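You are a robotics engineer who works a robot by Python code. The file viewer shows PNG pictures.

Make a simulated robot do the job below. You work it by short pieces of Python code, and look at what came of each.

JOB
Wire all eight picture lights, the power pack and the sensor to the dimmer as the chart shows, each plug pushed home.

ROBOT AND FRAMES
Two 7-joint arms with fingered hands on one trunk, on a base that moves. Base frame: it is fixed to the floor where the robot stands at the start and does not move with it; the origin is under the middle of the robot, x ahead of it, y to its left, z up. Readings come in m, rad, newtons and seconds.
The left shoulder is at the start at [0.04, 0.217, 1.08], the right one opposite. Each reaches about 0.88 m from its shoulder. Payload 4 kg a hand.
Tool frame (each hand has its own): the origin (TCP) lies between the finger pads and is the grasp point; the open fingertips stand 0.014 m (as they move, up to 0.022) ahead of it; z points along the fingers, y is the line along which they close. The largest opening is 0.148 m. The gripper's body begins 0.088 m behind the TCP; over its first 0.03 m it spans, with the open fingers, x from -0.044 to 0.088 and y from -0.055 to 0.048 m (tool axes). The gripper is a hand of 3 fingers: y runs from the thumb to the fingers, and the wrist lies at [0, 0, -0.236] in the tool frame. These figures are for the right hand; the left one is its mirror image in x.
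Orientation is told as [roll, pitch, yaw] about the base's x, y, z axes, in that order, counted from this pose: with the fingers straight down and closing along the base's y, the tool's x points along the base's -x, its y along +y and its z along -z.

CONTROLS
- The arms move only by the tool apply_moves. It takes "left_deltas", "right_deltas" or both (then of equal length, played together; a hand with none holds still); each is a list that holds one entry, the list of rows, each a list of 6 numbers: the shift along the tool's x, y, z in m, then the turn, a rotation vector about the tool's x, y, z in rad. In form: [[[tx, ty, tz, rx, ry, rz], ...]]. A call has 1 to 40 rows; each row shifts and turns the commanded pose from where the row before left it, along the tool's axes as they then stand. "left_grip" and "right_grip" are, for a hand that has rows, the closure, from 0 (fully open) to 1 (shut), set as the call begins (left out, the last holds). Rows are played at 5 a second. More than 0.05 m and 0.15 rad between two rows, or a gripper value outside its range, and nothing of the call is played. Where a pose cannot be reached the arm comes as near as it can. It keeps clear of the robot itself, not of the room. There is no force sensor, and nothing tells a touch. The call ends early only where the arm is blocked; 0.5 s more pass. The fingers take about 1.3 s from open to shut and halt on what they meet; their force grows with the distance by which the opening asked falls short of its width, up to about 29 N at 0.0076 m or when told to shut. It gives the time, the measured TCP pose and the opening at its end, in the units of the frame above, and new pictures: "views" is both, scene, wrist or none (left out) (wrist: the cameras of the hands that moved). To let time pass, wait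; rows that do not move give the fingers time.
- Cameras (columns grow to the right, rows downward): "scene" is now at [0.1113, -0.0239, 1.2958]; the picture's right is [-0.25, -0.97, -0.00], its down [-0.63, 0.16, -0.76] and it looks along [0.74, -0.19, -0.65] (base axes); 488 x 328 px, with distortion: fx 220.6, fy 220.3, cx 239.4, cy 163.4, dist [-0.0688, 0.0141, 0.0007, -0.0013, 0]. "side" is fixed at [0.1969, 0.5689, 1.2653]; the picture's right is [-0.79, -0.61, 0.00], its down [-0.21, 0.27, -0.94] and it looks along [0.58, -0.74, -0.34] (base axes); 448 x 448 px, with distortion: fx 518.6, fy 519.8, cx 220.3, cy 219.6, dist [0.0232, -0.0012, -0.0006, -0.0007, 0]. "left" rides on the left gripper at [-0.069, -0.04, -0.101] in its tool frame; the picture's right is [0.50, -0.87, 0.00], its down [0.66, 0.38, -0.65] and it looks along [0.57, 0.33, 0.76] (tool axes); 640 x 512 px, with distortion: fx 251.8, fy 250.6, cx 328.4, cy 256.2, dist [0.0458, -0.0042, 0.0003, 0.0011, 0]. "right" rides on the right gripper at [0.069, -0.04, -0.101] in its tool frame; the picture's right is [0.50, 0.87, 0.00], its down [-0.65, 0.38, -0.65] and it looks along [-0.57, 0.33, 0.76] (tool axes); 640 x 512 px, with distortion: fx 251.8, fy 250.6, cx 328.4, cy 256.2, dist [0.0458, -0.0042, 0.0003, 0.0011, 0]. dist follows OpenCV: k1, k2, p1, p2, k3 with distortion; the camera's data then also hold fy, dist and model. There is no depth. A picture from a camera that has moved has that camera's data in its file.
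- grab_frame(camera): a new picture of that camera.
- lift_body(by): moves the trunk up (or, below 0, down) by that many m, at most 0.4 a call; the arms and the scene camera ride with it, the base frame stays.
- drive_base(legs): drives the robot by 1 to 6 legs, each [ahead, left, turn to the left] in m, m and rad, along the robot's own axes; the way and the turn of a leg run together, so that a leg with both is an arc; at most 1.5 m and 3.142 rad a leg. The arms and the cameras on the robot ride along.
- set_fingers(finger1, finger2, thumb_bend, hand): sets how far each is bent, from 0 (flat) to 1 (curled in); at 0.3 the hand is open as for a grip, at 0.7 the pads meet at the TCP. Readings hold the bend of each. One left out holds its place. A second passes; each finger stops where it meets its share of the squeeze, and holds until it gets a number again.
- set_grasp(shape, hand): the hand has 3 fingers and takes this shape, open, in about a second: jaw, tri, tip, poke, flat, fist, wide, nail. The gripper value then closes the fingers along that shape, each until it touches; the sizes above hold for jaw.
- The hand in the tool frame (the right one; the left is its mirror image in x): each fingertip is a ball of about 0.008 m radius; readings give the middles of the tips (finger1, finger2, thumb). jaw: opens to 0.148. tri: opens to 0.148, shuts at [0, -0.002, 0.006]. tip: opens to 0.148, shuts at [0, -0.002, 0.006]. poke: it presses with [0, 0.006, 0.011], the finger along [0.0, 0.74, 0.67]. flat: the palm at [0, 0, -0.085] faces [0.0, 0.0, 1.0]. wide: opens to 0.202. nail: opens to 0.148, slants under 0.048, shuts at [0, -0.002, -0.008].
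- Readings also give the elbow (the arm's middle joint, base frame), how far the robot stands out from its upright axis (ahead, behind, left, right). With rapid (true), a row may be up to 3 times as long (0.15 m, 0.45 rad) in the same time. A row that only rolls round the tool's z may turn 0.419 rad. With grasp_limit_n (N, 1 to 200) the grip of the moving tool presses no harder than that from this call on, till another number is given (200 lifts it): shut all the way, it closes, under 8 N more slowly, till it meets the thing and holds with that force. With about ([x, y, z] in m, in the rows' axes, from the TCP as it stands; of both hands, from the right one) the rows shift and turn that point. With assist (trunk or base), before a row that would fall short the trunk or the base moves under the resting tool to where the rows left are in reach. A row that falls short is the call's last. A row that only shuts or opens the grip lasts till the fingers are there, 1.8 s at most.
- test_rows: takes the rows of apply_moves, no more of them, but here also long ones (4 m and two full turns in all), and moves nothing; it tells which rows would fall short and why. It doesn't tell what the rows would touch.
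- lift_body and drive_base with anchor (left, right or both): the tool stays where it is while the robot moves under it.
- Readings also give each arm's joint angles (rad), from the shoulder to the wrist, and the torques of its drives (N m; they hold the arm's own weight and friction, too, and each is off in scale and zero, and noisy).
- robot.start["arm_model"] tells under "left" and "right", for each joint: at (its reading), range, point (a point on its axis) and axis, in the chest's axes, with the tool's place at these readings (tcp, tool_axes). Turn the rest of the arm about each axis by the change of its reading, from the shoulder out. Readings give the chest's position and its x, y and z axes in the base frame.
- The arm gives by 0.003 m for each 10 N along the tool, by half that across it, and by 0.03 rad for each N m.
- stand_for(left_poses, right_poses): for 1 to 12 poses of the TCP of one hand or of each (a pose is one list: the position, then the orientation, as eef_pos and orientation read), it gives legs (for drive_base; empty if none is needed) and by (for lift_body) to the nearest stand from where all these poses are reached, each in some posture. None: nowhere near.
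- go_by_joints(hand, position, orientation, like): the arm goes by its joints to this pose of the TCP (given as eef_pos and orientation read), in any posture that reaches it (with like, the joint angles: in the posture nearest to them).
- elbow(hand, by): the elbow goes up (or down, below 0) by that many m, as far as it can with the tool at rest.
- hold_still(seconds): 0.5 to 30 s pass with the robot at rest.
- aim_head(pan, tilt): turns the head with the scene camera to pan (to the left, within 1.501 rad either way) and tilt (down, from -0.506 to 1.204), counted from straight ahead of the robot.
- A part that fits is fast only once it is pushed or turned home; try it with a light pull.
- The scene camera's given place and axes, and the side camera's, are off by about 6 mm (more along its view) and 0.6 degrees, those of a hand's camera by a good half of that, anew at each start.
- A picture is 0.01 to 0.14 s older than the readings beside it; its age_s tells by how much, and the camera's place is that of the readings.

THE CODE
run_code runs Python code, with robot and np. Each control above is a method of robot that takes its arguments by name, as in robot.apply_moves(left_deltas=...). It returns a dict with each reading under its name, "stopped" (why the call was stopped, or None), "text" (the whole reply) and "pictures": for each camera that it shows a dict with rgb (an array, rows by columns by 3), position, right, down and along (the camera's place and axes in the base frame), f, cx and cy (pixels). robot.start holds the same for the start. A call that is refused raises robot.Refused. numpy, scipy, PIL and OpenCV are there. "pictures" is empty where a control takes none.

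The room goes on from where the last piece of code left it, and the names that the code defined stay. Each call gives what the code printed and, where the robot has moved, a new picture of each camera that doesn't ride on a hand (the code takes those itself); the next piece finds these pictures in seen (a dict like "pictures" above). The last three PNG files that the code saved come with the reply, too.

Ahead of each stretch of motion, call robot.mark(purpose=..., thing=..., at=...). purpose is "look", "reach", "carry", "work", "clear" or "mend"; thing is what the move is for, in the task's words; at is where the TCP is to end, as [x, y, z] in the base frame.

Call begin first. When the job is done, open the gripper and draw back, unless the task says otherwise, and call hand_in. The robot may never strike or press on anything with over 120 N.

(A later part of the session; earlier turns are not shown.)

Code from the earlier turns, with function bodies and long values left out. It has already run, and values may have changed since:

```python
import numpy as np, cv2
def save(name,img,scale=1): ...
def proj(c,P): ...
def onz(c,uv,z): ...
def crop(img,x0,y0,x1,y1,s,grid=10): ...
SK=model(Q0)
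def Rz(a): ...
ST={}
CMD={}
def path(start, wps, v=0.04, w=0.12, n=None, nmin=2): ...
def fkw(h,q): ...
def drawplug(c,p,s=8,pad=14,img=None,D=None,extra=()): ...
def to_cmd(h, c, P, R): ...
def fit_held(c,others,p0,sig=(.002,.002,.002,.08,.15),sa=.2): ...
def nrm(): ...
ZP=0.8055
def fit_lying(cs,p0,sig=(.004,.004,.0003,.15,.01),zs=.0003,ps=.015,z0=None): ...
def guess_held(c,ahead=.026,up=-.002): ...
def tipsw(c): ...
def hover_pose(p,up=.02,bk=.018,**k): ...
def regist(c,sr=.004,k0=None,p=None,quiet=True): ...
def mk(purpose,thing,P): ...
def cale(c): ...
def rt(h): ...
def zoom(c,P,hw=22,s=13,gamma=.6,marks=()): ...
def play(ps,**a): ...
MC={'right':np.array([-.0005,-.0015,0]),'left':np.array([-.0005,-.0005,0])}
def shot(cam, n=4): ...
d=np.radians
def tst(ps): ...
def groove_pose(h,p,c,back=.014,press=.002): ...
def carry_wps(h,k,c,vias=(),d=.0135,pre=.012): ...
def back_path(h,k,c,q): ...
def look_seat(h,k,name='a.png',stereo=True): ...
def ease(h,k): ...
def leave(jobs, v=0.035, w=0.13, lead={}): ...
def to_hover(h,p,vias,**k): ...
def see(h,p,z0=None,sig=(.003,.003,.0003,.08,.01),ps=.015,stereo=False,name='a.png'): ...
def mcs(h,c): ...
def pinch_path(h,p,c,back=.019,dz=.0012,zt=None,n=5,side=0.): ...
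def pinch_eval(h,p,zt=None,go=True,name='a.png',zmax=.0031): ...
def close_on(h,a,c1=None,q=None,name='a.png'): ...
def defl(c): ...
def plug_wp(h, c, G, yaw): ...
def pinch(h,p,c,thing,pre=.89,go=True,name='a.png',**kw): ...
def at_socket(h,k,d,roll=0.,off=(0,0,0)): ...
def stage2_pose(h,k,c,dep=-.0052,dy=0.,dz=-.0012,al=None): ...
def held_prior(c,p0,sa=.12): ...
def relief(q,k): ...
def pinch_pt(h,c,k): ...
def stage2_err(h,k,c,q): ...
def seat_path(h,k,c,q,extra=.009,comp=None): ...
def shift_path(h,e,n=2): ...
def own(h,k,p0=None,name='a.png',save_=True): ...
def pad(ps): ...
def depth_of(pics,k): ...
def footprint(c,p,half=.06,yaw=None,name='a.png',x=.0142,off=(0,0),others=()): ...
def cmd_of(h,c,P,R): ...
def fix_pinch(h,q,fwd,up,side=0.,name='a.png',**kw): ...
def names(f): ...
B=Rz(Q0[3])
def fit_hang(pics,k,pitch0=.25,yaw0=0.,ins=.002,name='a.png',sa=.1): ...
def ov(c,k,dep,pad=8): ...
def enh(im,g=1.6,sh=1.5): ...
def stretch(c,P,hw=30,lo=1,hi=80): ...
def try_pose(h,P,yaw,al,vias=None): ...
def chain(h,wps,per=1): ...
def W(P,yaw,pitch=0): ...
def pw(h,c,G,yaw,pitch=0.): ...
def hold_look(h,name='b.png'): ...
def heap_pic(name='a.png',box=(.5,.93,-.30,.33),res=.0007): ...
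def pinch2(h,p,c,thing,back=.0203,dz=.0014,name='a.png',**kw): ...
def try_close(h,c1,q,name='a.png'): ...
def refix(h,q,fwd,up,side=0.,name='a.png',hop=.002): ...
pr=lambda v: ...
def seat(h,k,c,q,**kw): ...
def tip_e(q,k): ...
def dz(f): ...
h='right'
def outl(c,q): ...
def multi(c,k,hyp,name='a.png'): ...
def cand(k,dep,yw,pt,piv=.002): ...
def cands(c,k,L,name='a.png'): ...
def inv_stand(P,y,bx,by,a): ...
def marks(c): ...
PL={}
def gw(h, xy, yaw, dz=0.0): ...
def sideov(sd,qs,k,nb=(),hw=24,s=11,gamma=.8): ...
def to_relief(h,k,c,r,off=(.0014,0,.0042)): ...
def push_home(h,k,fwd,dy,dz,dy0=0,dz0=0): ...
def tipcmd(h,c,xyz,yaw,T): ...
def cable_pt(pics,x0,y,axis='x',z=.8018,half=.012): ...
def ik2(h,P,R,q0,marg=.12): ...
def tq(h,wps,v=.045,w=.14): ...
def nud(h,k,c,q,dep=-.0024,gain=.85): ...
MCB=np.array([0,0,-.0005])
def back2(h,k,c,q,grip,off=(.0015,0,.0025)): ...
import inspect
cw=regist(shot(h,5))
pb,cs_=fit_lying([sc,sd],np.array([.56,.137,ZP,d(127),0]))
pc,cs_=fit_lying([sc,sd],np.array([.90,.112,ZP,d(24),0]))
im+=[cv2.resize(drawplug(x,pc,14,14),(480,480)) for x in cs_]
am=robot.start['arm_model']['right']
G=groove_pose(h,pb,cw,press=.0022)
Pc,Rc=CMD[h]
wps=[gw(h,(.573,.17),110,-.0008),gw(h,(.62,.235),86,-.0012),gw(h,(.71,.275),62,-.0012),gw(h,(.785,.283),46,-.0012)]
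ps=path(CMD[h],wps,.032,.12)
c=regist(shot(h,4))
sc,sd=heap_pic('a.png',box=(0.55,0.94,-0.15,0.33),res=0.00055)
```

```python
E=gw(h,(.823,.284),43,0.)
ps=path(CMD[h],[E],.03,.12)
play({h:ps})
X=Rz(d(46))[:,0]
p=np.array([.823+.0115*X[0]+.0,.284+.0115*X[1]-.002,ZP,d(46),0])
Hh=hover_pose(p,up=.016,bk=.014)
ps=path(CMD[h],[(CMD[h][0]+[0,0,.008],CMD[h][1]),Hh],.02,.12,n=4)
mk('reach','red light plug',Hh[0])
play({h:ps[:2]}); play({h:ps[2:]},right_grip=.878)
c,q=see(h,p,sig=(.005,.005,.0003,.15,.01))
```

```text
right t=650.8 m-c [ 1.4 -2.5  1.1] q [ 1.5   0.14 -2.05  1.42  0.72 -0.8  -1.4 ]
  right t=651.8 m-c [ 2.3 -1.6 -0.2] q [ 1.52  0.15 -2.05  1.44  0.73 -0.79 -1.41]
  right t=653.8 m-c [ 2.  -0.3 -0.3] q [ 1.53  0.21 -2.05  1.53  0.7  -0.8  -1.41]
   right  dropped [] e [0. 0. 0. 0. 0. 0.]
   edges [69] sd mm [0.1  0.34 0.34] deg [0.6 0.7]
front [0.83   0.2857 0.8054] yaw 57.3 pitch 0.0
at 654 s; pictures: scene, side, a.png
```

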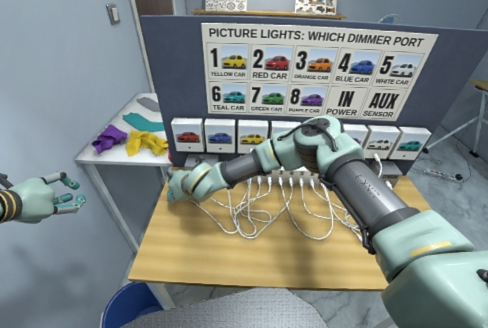

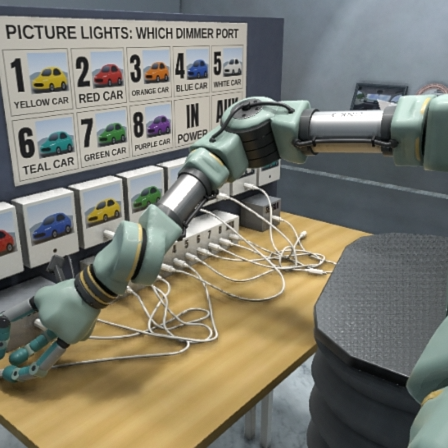

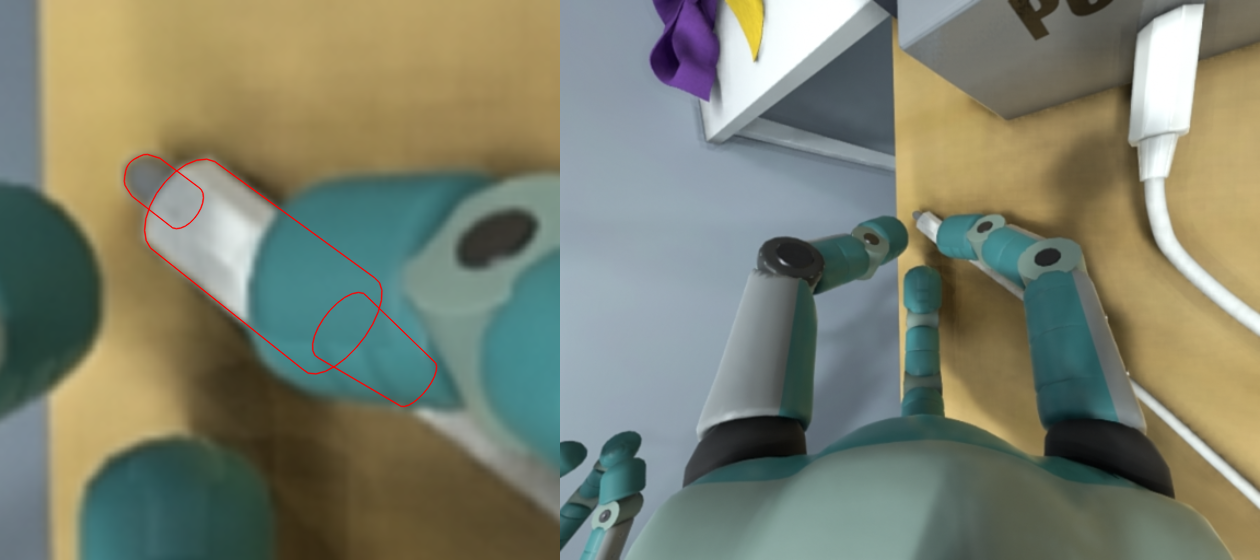

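```python
dz('footprint'); dz('pinch')
footprint(c,q,half=.12,name='a.png')
```

```text
footprint (c, p, half=0.06, yaw=None, name='a.png', x=0.0142, off=(0, 0), others=()) half C res yaw to L1 p 3 BINARY_SUBSCR to L2 yaw =>yaw; Rz yaw CALL None None BUILD_SLICE 0 BUILD_TUPLE BINARY_SUBSCR =>X; Rz yaw CALL None None BUILD_SLICE 1 BUILD_TUPLE BINARY_SUBSCR =>Y, p; None 3 BINARY_SLICE 0.0195 Rz p 3 BINARY_SUBSCR CALL None None BUILD_SLICE 0 BUILD_TUPLE BINARY_SUBSCR * - =>G, G; 0.01 X * - =>C; 0.00022 =>res; G Rz p 3 BINARY_SUBSCR CALL off 0 BINARY_SUBSCR off 1 BINARY_SUBSCR 0 BUILD_LIST @ + =>G; topview cale c CALL ZP C 0 BINARY_SUBSCR half - C 0 BINARY_SUBSCR half + C 1 BINARY_SUBSCR half - C 1 BINARY_SUBSCR half + res 0.02 ('res', 'grid') CALL_KW copy|self CALL =>im; C half res BUILD_TUPLE <code object <lambda> at 0x7f0a2982c030, file "code175", line 3> MAKE_FUNCTION closure =>px; (1, -1) GET_ITER to L6 =>s; ((0, 0, 0.008), (0.009, 0.007, 0.009), (0.018, 0.014, 0.009)) GET_ITER to L5 UNPACK_SEQUENCE =>b, l; =>r; cv2 circle|self im, px G, b x 0.0142 - 0.37 * + X * - s, l x + * Y * + CALL int r res / CALL (255, 0, 0) 1 cv2 LINE_AA CALL POP_TOP to L4 END_FOR POP_TOP to L3 END_FOR POP_TOP p BUILD_TUPLE tuple others CALL + GET_ITER to L12 =>o; prims CALL GET_ITER to L11 =>q; cv2 polylines|self im cv2 convexHull|self np array|self o None 3 BINARY_SLICE q Rplug o 3 BINARY_SUBSCR 0 CALL T @ + GET_ITER w SWAP BUILD_LIST SWAP GET_ITER to L10 =>w; px w CALL LIST_APPEND to L9 END_FOR POP_TOP SWAP =>w; np int32 CALL CALL BUILD_LIST True (0, 0, 255) 1 CALL POP_TOP to L8 END_FOR POP_TOP to L7 END_FOR POP_TOP name TO_BOOL to L13 save name, im CALL POP_TOP im RETURN_VALUE SWAP POP_TOP SWAP =>w; RERAISE
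pinch (h, p, c, thing, pre=0.89, go=True, name='a.png', **kw) pinch_path h, p c BUILD_TUPLE BUILD_MAP kw DICT_MERGE CALL_FUNCTION_EX =>ps; mk 'reach' thing, ps -1 BINARY_SUBSCR 0 BINARY_SUBSCR CALL POP_TOP play h, ps BUILD_MAP BUILD_TUPLE BUILD_MAP h '_grip' + pre BUILD_MAP DICT_MERGE 'grasp_limit_n' 200 BUILD_MAP DICT_MERGE CALL_FUNCTION_EX POP_TOP pinch_eval h, p kw get|self 'zt' CALL go, name CALL RETURN_VALUE
at 654 s; pictures: a.png
```

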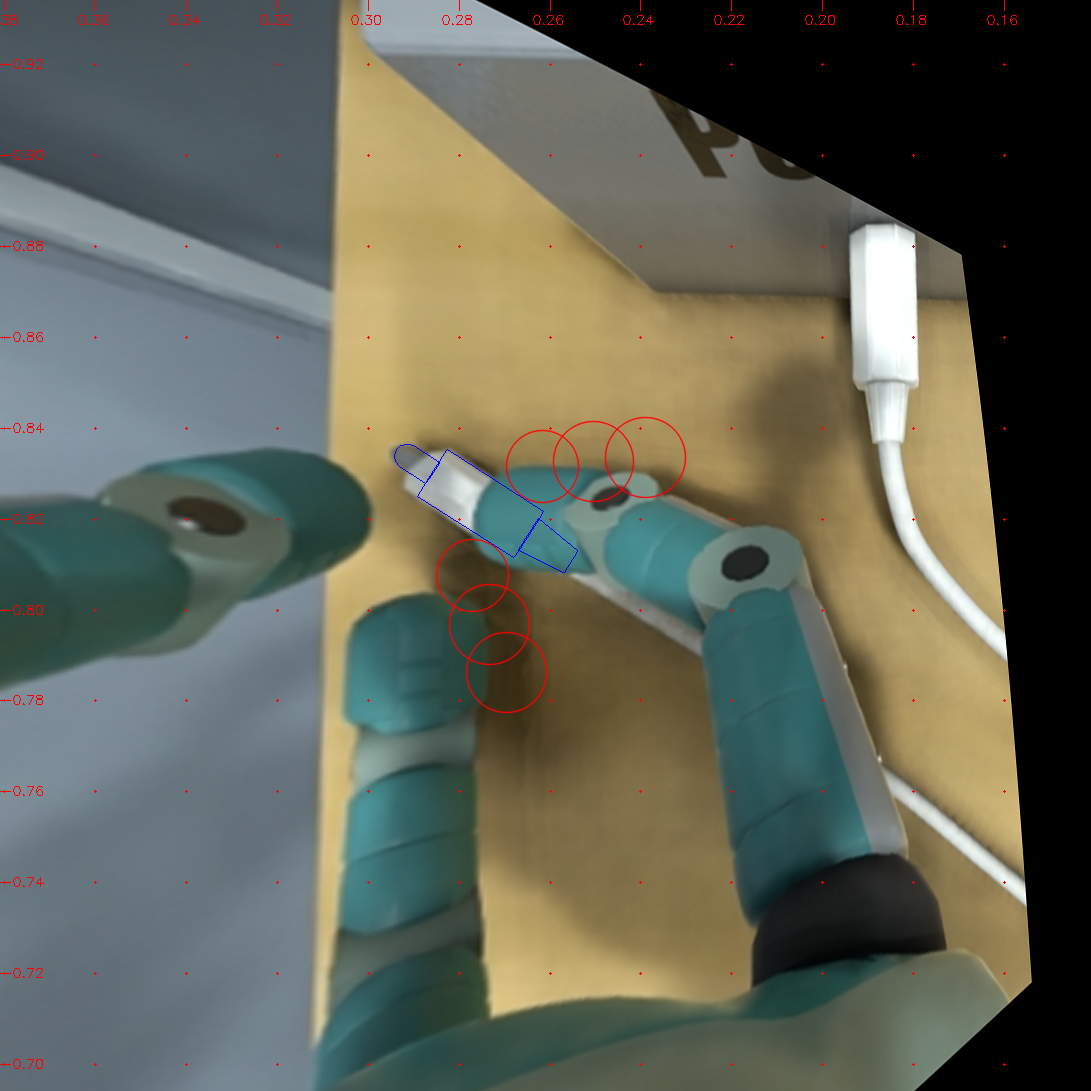

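```python
c1,q1=pinch(h,q,c,'red light plug',go=False,back=.0190,dz=.0002)
```

```text
settled m-c [ 1.   0.2 -0.4]
  right t=655.4 m-c [ 2.4 -1.3  2.1] q [ 1.54  0.21 -2.14  1.4   0.63 -0.42 -1.66]
   right  dropped [] e [0. 0. 0. 0. 0. 0.]
   edges [108] sd mm [0.09 0.27 0.28] deg [0.4 0.7]
front [0.8298 0.2841 0.8054] yaw 56.5 pitch -0.1
  settled m-c [ 0.2 -0.6  0.9]
  right before squeeze: behind 17.5 side -0.4 tips above axis 0.9 defl 0.9 yaw err 1.0
  NOT squeezed
at 655 s; pictures: scene, side, a.png
```

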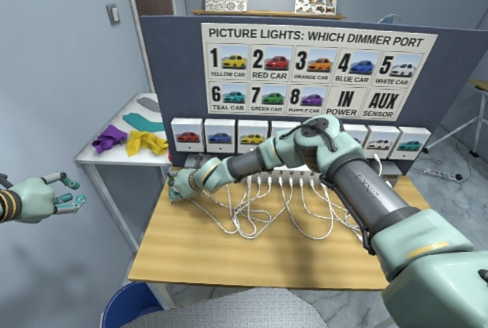

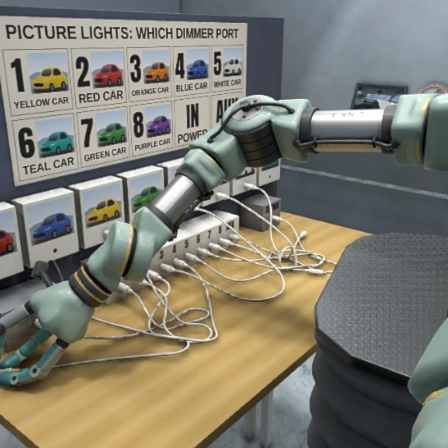

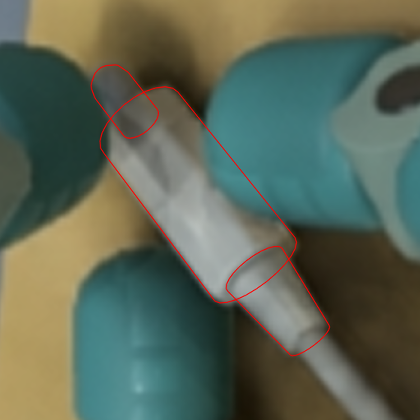

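```python
c,q,ok=refix(h,q1,-.0024,-.0009,hop=.0012)
print(ok)
```

```text
right t=656.7 m-c [ 1.9 -0.2  3.8] q [ 1.53  0.22 -2.13  1.4   0.62 -0.43 -1.65]
   right  dropped [] e [0. 0. 0. 0. 0. 0.]
   edges [109] sd mm [0.09 0.28 0.27] deg [0.4 0.6]
front [0.8302 0.285  0.8056] yaw 56.3 pitch 0.3
  settled m-c [1.  1.5 2.4]
  right before squeeze: behind 18.5 side -0.5 tips above axis 1.2 defl 1.0 yaw err 1.4
  NOT squeezed
   tips [[9.7, 1.9, 5.7], [-12.0, 1.9, 7.2], [0.3, -15.4, 6.3]]
   right  dropped [] e [0. 0. 0. 0. 0. 0.]
   edges [78] sd mm [0.12 0.45 0.48] deg [0.7 1.1]
front [0.83   0.2857 0.8068] yaw 56.8 pitch -0.8 | ahead 17.5 side 0.7 up -2.0 | alpha 51.0 yaw-in-hand 0.6
  after squeeze: defl 5.7
   r [ 9.4 11.3] t [3.2 4.4] z [5.7 7.2]
True
at 658 s; pictures: scene, side, a.png
```

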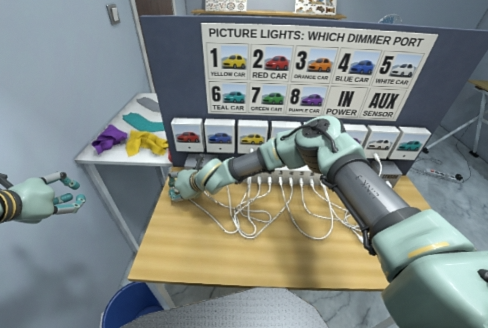

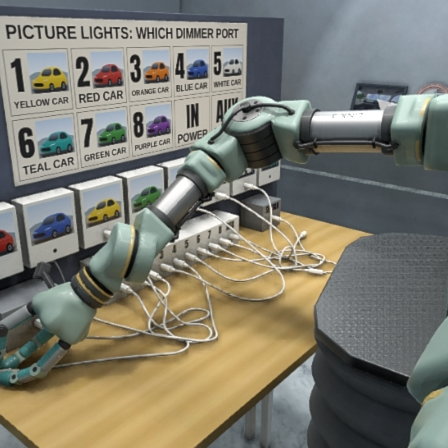

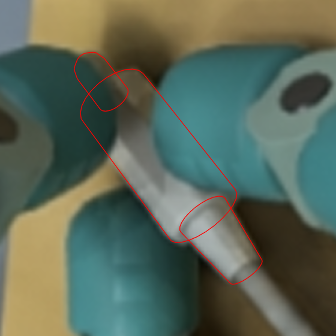

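```python
k='red'
vias=[pw(h,c,(.824,.27,.85),47,0),pw(h,c,(.845,.25,.92),22,0),pw(h,c,(.86,.228,.94),6,0)]
wps=carry_wps(h,k,c,vias,pre=.008)
ps=path(CMD[h],wps,.045,.14)
print(len(ps))
if tst({h:ps}):
    mk('carry','red light plug',wps[-1][0])
    play({h:ps})
    c,q=own(h,k)
    print('tip',np.round(tip_e(q,k)*1e3,1),rt(h),np.round(mcs(h,c)@B*1e3,1))
```

```text
9
9 rows: every row is in reach
right fingertips at the last pose, as now bent (base frame): [[0.876, 0.212, 0.924], [0.878, 0.235, 0.923], [0.888, 0.222, 0.938]]
  right t=660.0 m-c [ 1.4 -2.3 -0.1] q [ 1.7  -0.01 -2.04  1.31  1.34 -1.52 -0.83]
   right red dropped [] e [ 0.   0.7  0.1 -0.6  0.  -0.1]
   edges [67] sd mm [0.42 0.41 0.67] deg [1.1 1.8]
   ahead 19.1 side 0.9 up -3.1 | alpha 52.3 yaw-in-hand -0.6 defl 4.8
   front vs red: depth -11.8 side 1.0 up -5.6 | tip side 1.2 up -5.8 | yaw 1.2 pitch -1.4
tip [-2.3  1.2 -5.8] r [10.2 12.7] t [1.1 3.8] z [5.8 7.3] [ 1.4 -1.8 -2.6]
at 661 s; pictures: scene, side, a.png
```

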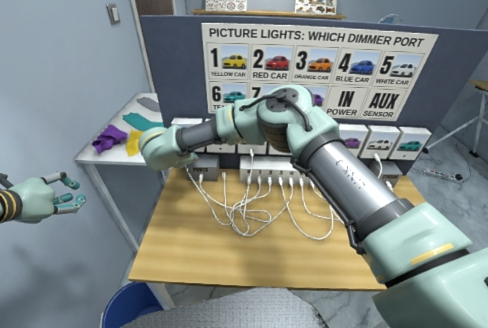

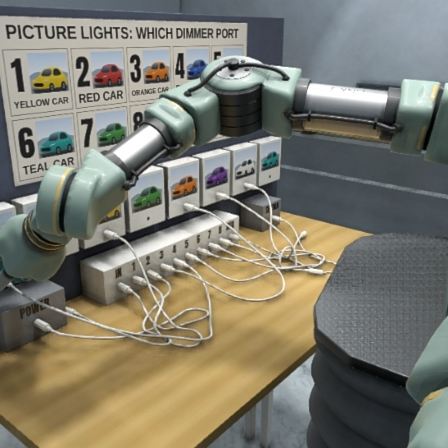

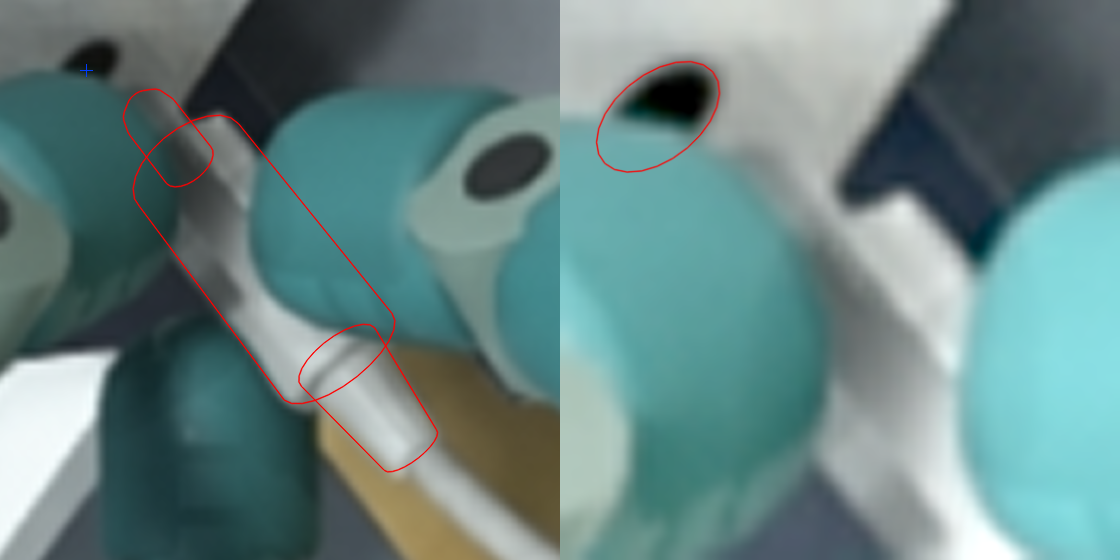

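```python
mk('work','red light plug',SK[k]-0.03*nrm())
q_=q.copy(); q_[2]-=0.0004
c,q=nud(h,k,c,q_,dep=-.0020,gain=1.)
print(rt(h))
```

```text
right t=662.2 m-c [ 1.1 -1.8 -0. ] q [ 1.72 -0.   -2.03  1.32  1.34 -1.52 -0.84]
   right red dropped [] e [-0.7  0.1 -0.  -0.1 -0.6 -0.1]
   edges [48] sd mm [0.4  0.5  0.78] deg [1.3 2. ]
   ahead 17.8 side 1.3 up -5.9 | alpha 55.0 yaw-in-hand -0.2 defl 3.1
   front vs red: depth -11.9 side -1.9 up -2.1 | tip side -1.8 up -2.8 | yaw 0.7 pitch -4.2
  tip [-2.4 -1.8 -2.8] m-c [ 0.4 -2.1 -1.1]
r [ 9.3 12.7] t [1.5 3.8] z [6.7 7.3]
at 663 s; pictures: scene, side, a.png
```

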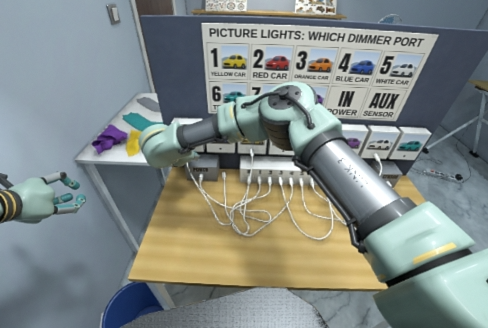

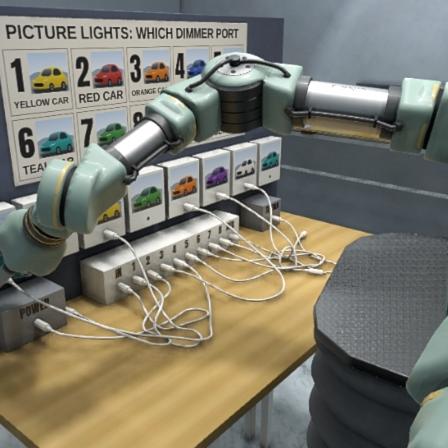

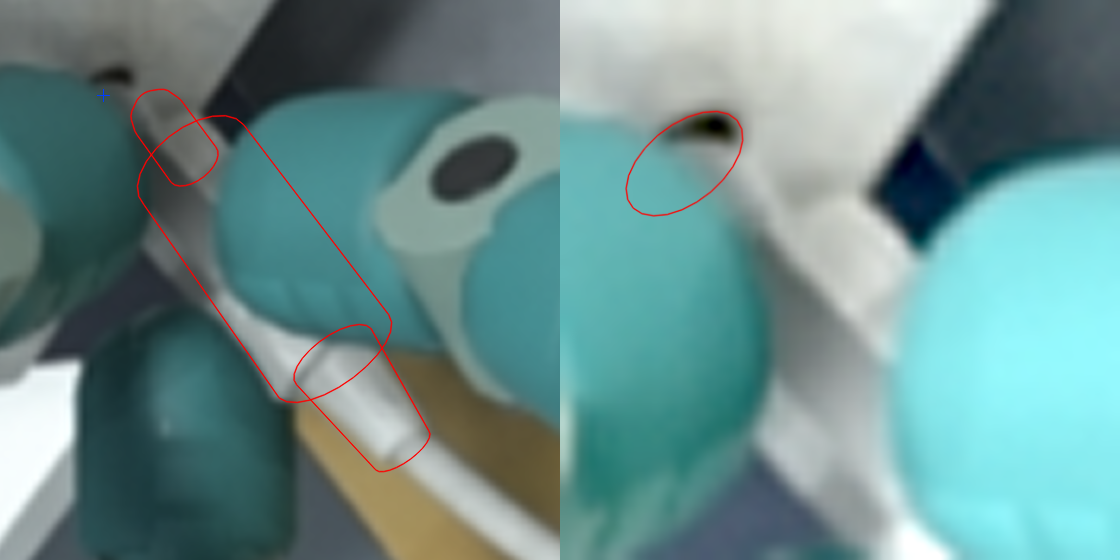

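```python
cl=regist(shot('left',5)); c=shot(h,5); c['e']=0*np.zeros(6)
save('a.png',np.hstack([zoom(cl,SK[k]-0.015*nrm(),26,12,gamma=.8),cv2.resize(zoom(c,SK[k]-0.015*nrm(),48,7),(624,624))]))
save('b.png',cl['rgb'],1.5)
print(ST[h+'_fingertips'], ST[h+'_bend'], ST['time'] if 'time' in ST else ST.keys())
```

```text
left red dropped [] e [ 0.3  0.5 -0.1 -1.   0.9  0.8]
[[0.0088, 0.0033, 0.0067], [-0.0129, 0.0031, 0.0073], [0.0003, -0.0154, 0.0063]] [0.7, 0.67, 0.66] dict_keys(['stopped', 'time_s', 'left_eef_pos', 'left_orientation', 'left_finger_gap', 'left_shape', 'left_bend', 'left_fingertips', 'left_joint angles', 'left_joint torques', 'left_elbow', 'right_eef_pos', 'right_orientation', 'right_finger_gap', 'right_shape', 'right_bend', 'right_fingertips', 'right_joint angles', 'right_joint torques', 'right_elbow', 'trunk travel left (down, up)', 'robot x, y, heading', 'stands out', 'chest position', 'chest axes', 'head pan, tilt', 'arm_model', "left joints allow a turn about the tool's z of", "right joints allow a turn about the tool's z of"])
at 663 s; pictures: a.png, b.png
```

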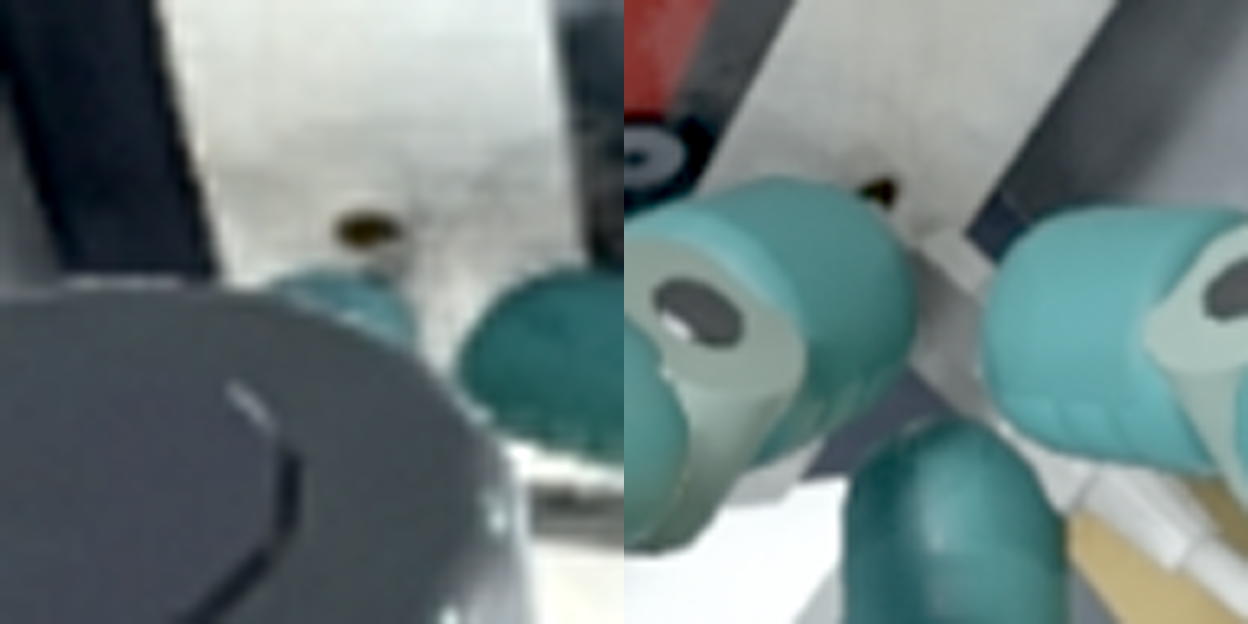

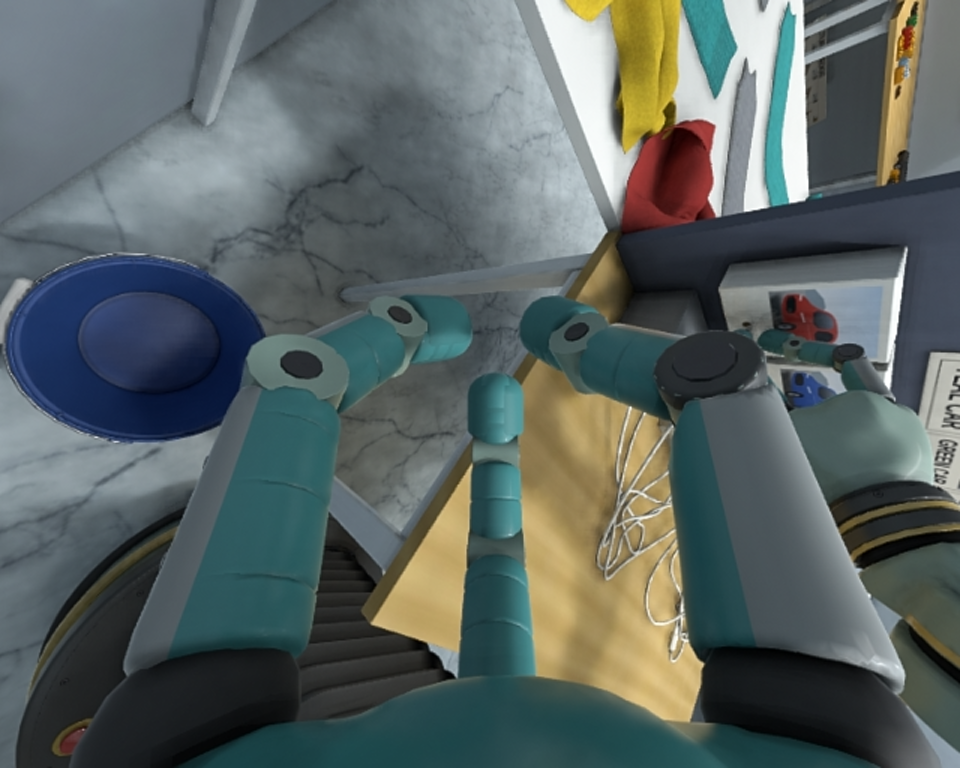

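```python
c=shot(h,6); regist(c,k0=k,p=q)
res=[]
for up,pt,yw in [(-.003,0.,0.),(-.005,0.03,0.0),(-.007,0.05,0.03)]:
    g=guess_held(c,.0185,up); g[4]+=pt; g[3]+=yw
    q2,cs2=fit_held([c],g,sig=(.002,.002,.002,.06,.06),sa=.06)
    print(np.round(tip_e(q2,k)*1e3,1))
    res.append(cv2.resize(drawplug(cs2[0],q2,12,10,extra=[SK[k]]),(620,620)))
    globals()['qq%d'%len(res)]=q2
save('a.png',np.hstack(res))
save('b.png',zoom(c,SK[k]-0.018*nrm(),42,12,gamma=.9))
```

```text
right red dropped [] e [-0.8  0.2 -0.  -0.2 -0.7 -0.2]
Traceback (most recent call last):
  File "code391", line 5, in <module>
    q2,cs2=fit_held([c],g,sig=(.002,.002,.002,.06,.06),sa=.06)
           ~~~~~~~~^^^^^^^^^^^^^^^^^^^^^^^^^^^^^^^^^^^^^^^^^^^
TypeError: fit_held() missing 1 required positional argument: 'p0'
at 663 s; pictures: none, as the robot has not moved
```

```python
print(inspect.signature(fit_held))
res=[]
for up,pt,yw in [(-.003,0.,0.),(-.005,0.03,0.0),(-.007,0.05,0.03)]:
    g=guess_held(c,.0185,up); g[4]+=pt; g[3]+=yw
    q2,cs2=fit_held(h,[c],g,sig=(.002,.002,.002,.06,.06),sa=.06)
    print(np.round(tip_e(q2,k)*1e3,1))
    res.append(cv2.resize(drawplug(cs2[0],q2,12,10,extra=[SK[k]]),(620,620)))
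    globals()['qq%d'%len(res)]=q2
save('a.png',np.hstack(res))
save('b.png',zoom(c,SK[k]-0.018*nrm(),42,12,gamma=.9))
```

```text
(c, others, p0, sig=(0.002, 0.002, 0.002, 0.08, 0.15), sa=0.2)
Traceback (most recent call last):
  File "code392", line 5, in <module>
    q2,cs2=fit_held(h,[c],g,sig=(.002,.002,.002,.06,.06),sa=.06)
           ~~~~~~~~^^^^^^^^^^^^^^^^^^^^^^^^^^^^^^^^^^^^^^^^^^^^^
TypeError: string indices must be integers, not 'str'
at 663 s; pictures: none, as the robot has not moved
```

```python
res=[]
for up,pt,yw in [(-.003,0.,0.),(-.005,0.03,0.0),(-.007,0.05,0.03)]:
    g=guess_held(c,.0185,up); g[4]+=pt; g[3]+=yw
    q2,cs2=fit_held(c,[],g,sig=(.002,.002,.002,.06,.06),sa=.06)
    print(np.round(tip_e(q2,k)*1e3,1))
    res.append(cv2.resize(drawplug(cs2[0],q2,12,10,extra=[SK[k]]),(620,620)))
    globals()['qq%d'%len(res)]=q2
save('a.png',np.hstack(res))
save('b.png',zoom(c,SK[k]-0.018*nrm(),42,12,gamma=.9))
```

```text
edges [47] sd mm [0.38 0.4  0.82] deg [0.9 1.8]
front [0.8949 0.2208 0.9211] yaw 1.5 pitch 3.1 | ahead 17.4 side 1.6 up -6.2 | alpha 47.7 yaw-in-hand -2.4
[-2.  -0.8  0.3]
   edges [48] sd mm [0.38 0.41 0.89] deg [1.  1.9]
front [0.8949 0.221  0.9212] yaw 1.8 pitch 3.4 | ahead 17.4 side 1.5 up -6.1 | alpha 47.4 yaw-in-hand -2.7
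[-2.1 -0.7  0.5]
   edges [46] sd mm [0.39 0.41 0.95] deg [1. 2.]
front [0.8949 0.2209 0.9217] yaw 1.6 pitch 4.3 | ahead 17.3 side 1.5 up -5.9 | alpha 46.5 yaw-in-hand -2.5
[-2.1 -0.7  1.1]
at 663 s; pictures: a.png, b.png
```

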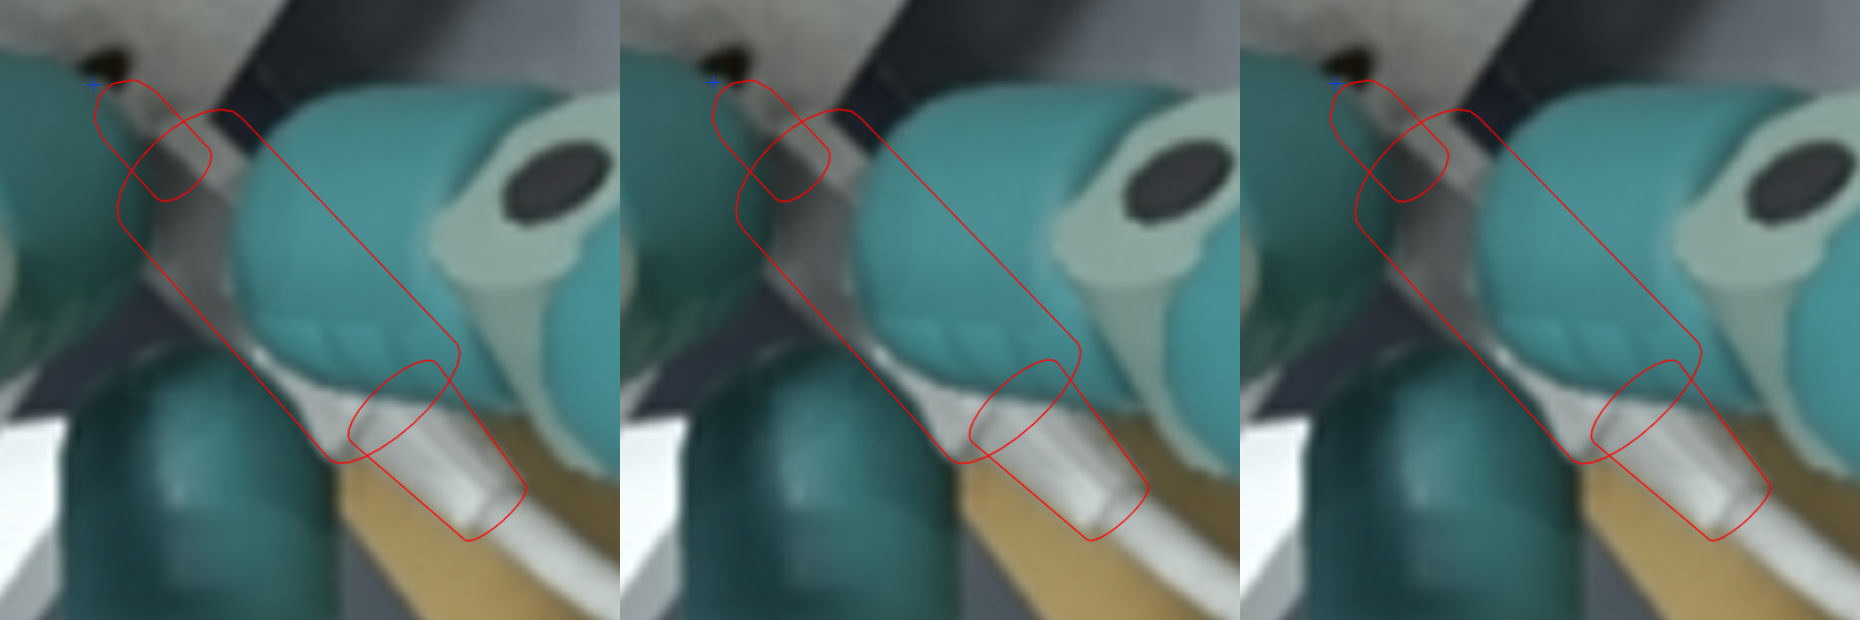

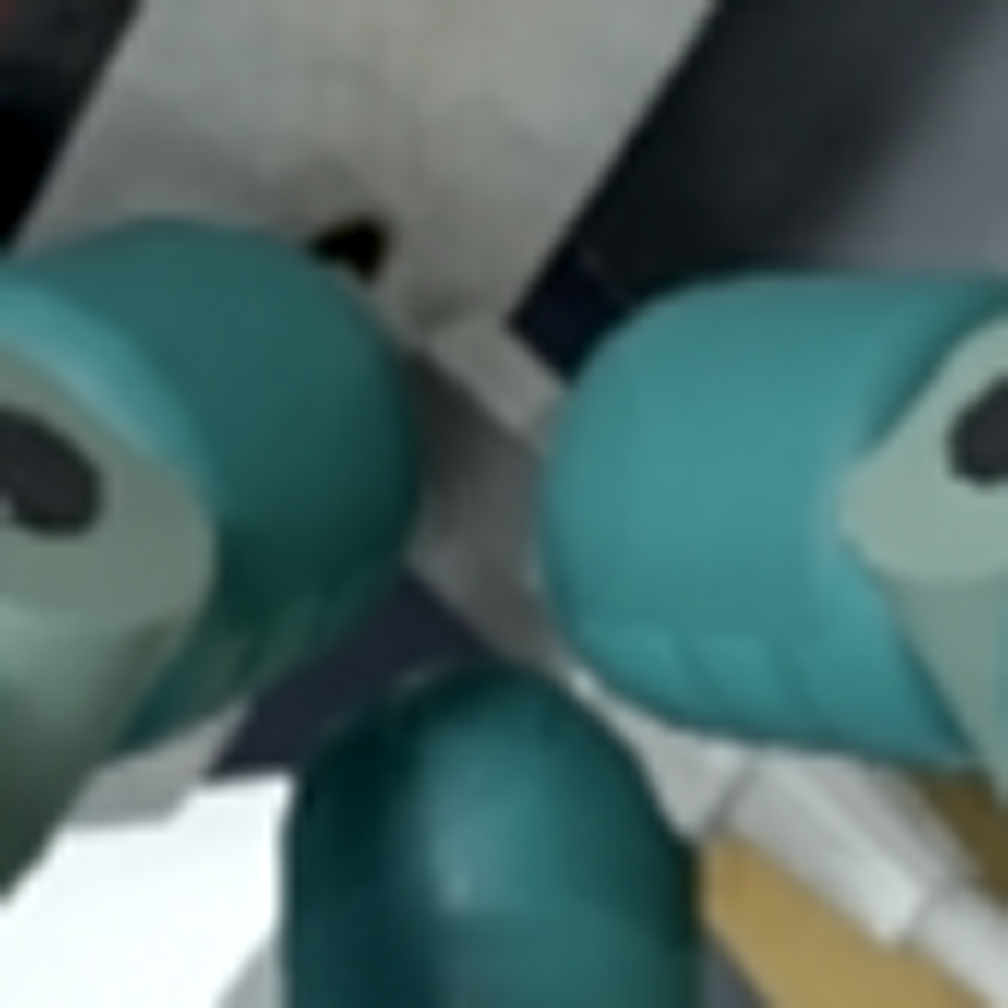

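```python
sd=shot('side',8); sc=shot('scene',8)
save('a.png',crop(sd['rgb'],0,250,240,370,7))
save('b.png',crop(sc['rgb'],165,140,305,250,10))
```

```text
at 663 s; pictures: a.png, b.png
```

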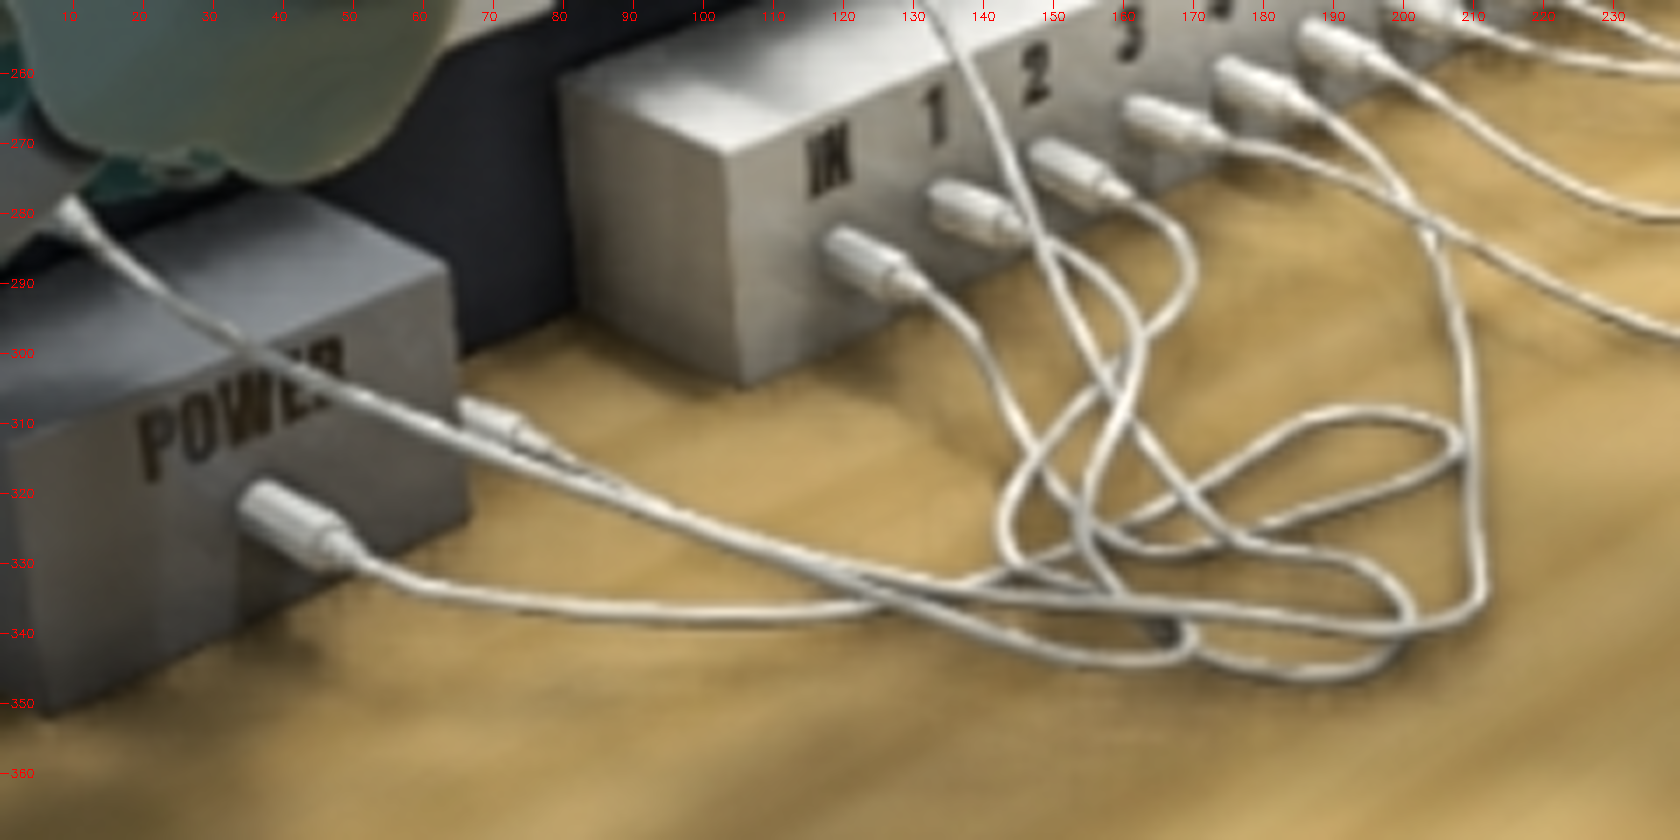

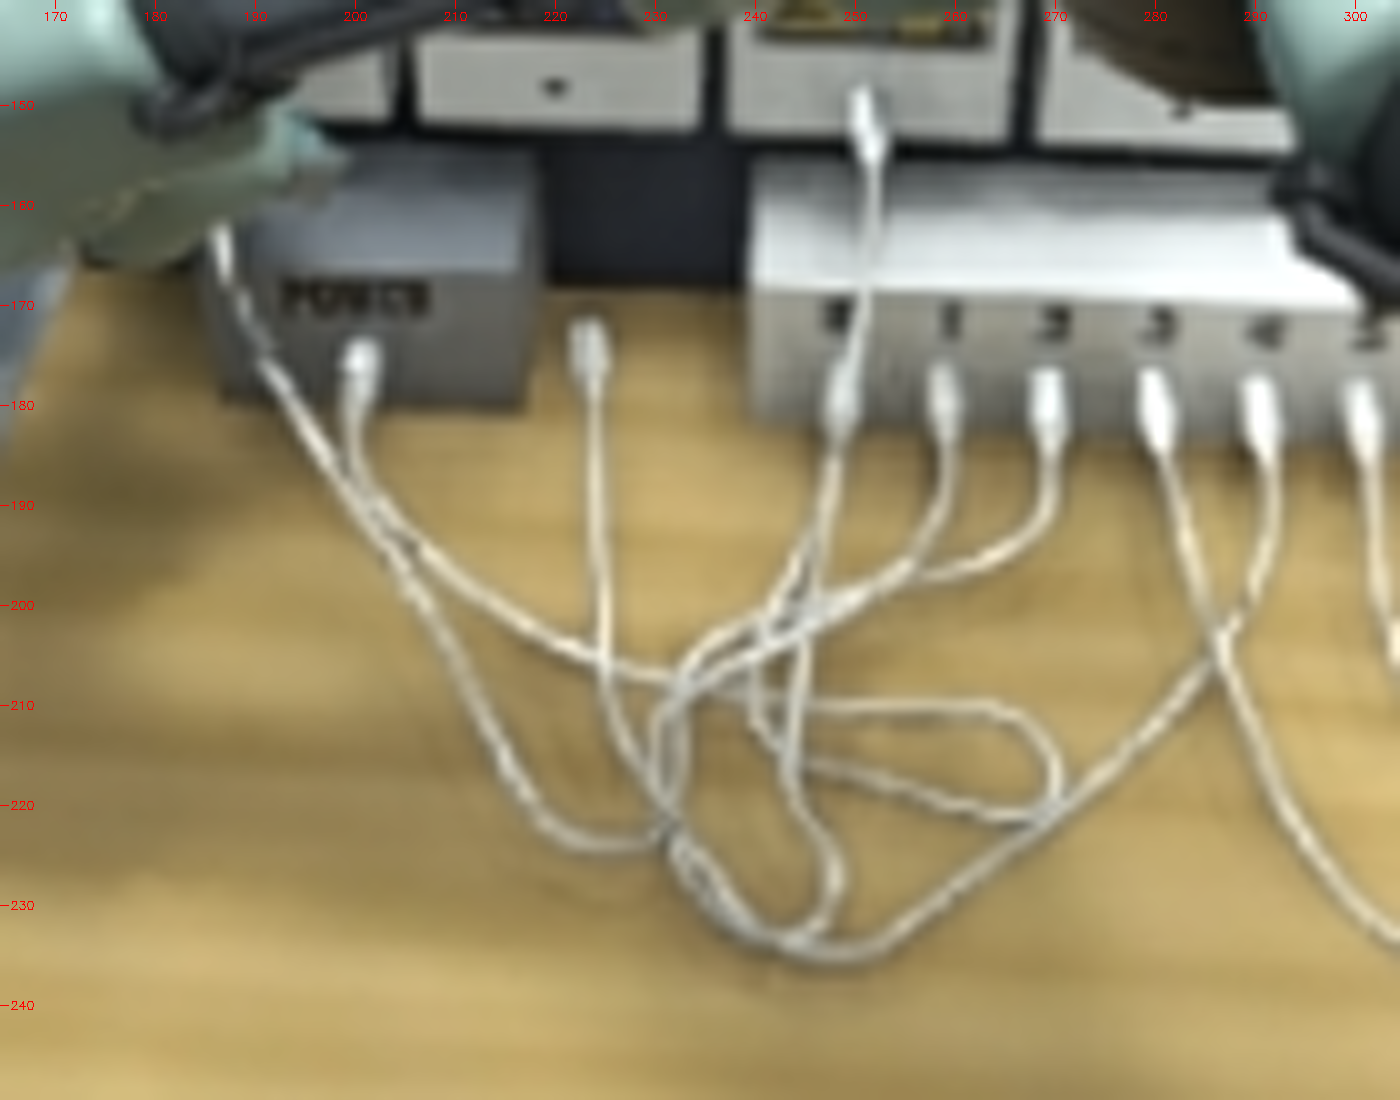

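```python
def onface(c,uv,k):
    P0=np.array(c['position']); P1=onz(c,uv,0.5); dr=P1-P0
    t=((SK[k]-P0)@nrm())/(dr@nrm()); return P0+t*dr
cs=cale(sd)
for uv in [(62.6,287.2),(66.0,322.8),(0.5,313.0),(5.5,351.2)]:
    print(uv,np.round(onface(cs,uv,'POWER'),4))
for uv in [(103.0,271.0),(105.5,304.2)]:
    print(uv,np.round(onface(cs,uv,'IN'),4))
print(np.round(tipsw(c),4), CMD[h][0], np.round(mcs(h,c)*1e3,1))
save('a.png',crop(sd['rgb'],0,270,120,360,12,grid=5))
```

```text
(62.6, 287.2) [0.8682 0.1327 0.8702]
(66.0, 322.8) [0.8682 0.1335 0.8039]
(0.5, 313.0) [0.8709 0.2397 0.8696]
(5.5, 351.2) [0.8709 0.241  0.804 ]
(103.0, 271.0) [0.8662 0.0504 0.8695]
(105.5, 304.2) [0.8662 0.0505 0.8038]
[[0.8767 0.2111 0.9264]
 [0.8777 0.2328 0.9262]
 [0.8884 0.2195 0.9412]] [0.8732 0.2214 0.9338] [ 0.3 -2.  -1.2]
at 663 s; pictures: a.png
```

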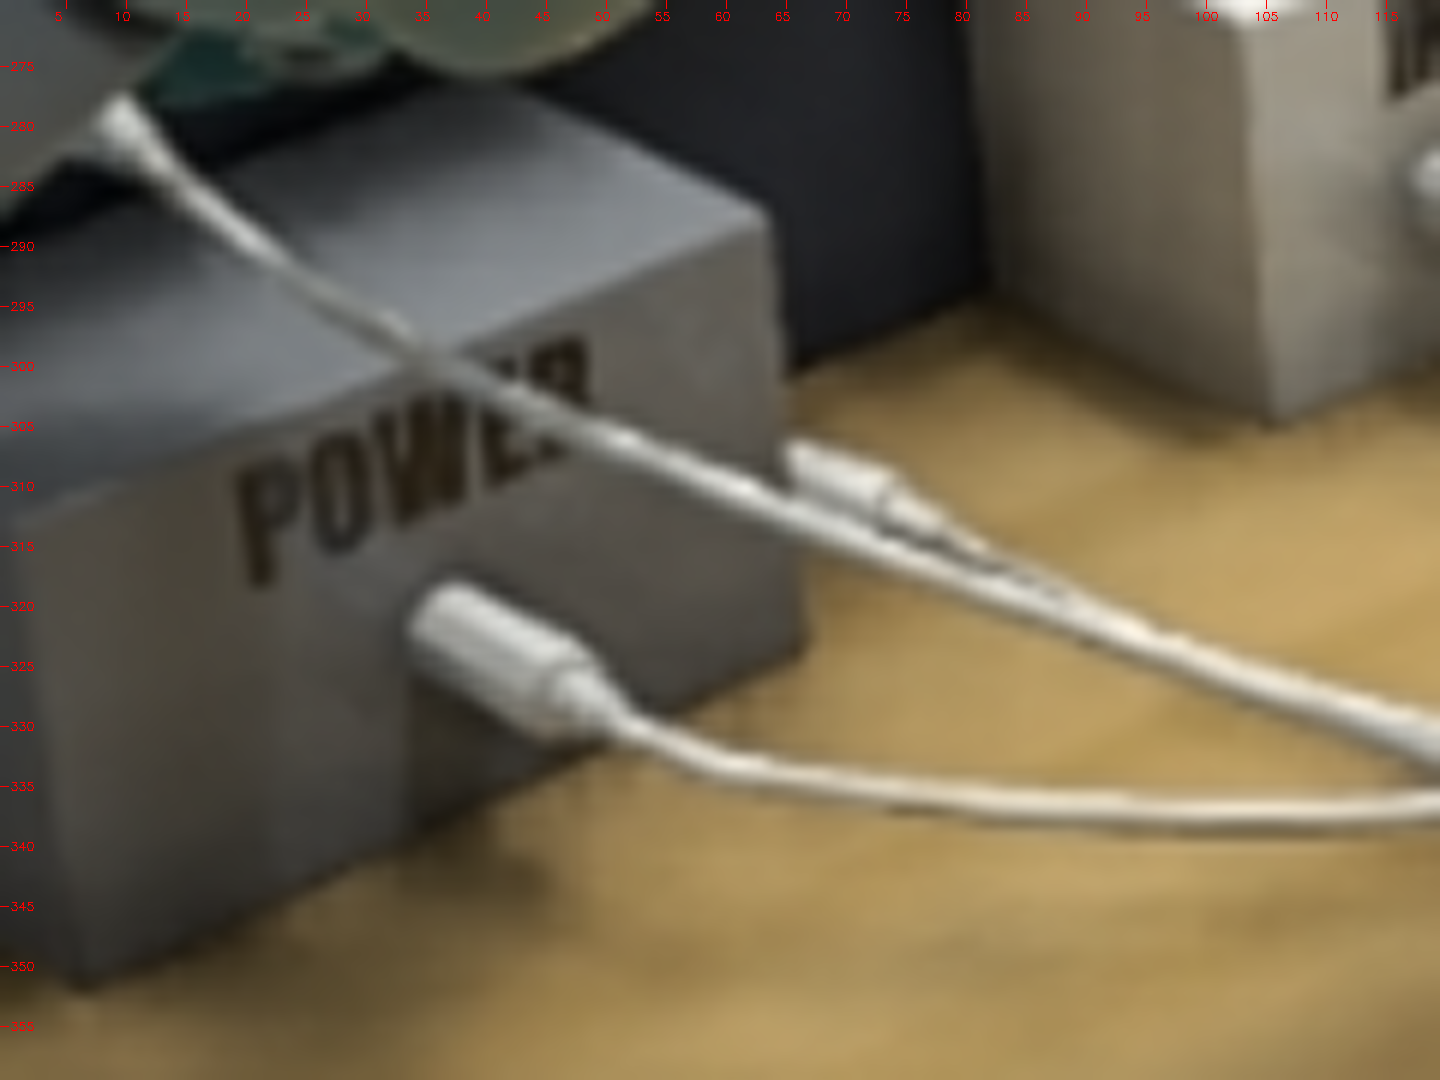

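```python
print(np.round(onface(cs,(35.5,321.8),'POWER'),4), np.round(proj(cs,SK['POWER']),1))
Pc,Rc=CMD[h]
E=[(-.001,-.001,-.013),(0,-.004,-.034),(.0025,-.007,-.047),(.003,-.008,-.0515),(.003,-.008,-.0525)]
mk('mend','red light plug: re-seat it in the pinch on the power pack',Pc+E[-1])
play({h:[(Pc+np.array(e),Rc) for e in E]})
c=shot(h,5); regist(c)
print(np.round(tipsw(c),4).tolist(),defl(c),rt(h),np.round(mcs(h,c)*1e3,1))
g=guess_held(c,.0175,-.005)
q2,cs2=fit_held(c,[],g,sig=(.002,.002,.002,.06,.06),sa=.06)
save('a.png',np.hstack([cv2.resize(drawplug(cs2[0],q2,12,14),(560,560)),cv2.resize(c['rgb'],(700,560))]))
```

```text
[0.8695 0.187  0.8304] [ 36.6 322. ]
  right t=664.6 m-c [ 1.1 -2.2  5.6] q [ 1.62 -0.   -2.06  1.29  1.24 -1.48 -0.81]
   right  dropped [] e [0. 0. 0. 0. 0. 0.]
[[0.8803, 0.2055, 0.8816], [0.8821, 0.2253, 0.8823], [0.8915, 0.2122, 0.8934]] 10.4 r [ 6.6 10.6] t [2.9 7. ] z [5.  5.7] [ 0.8 -0.7  4.1]
   edges [47] sd mm [0.44 0.54 0.93] deg [1.6 2.4]
front [0.8993 0.212  0.8769] yaw -4.7 pitch 0.5 | ahead 18.3 side 1.9 up -5.2 | alpha 50.7 yaw-in-hand 3.8
at 665 s; pictures: scene, side, a.png
```

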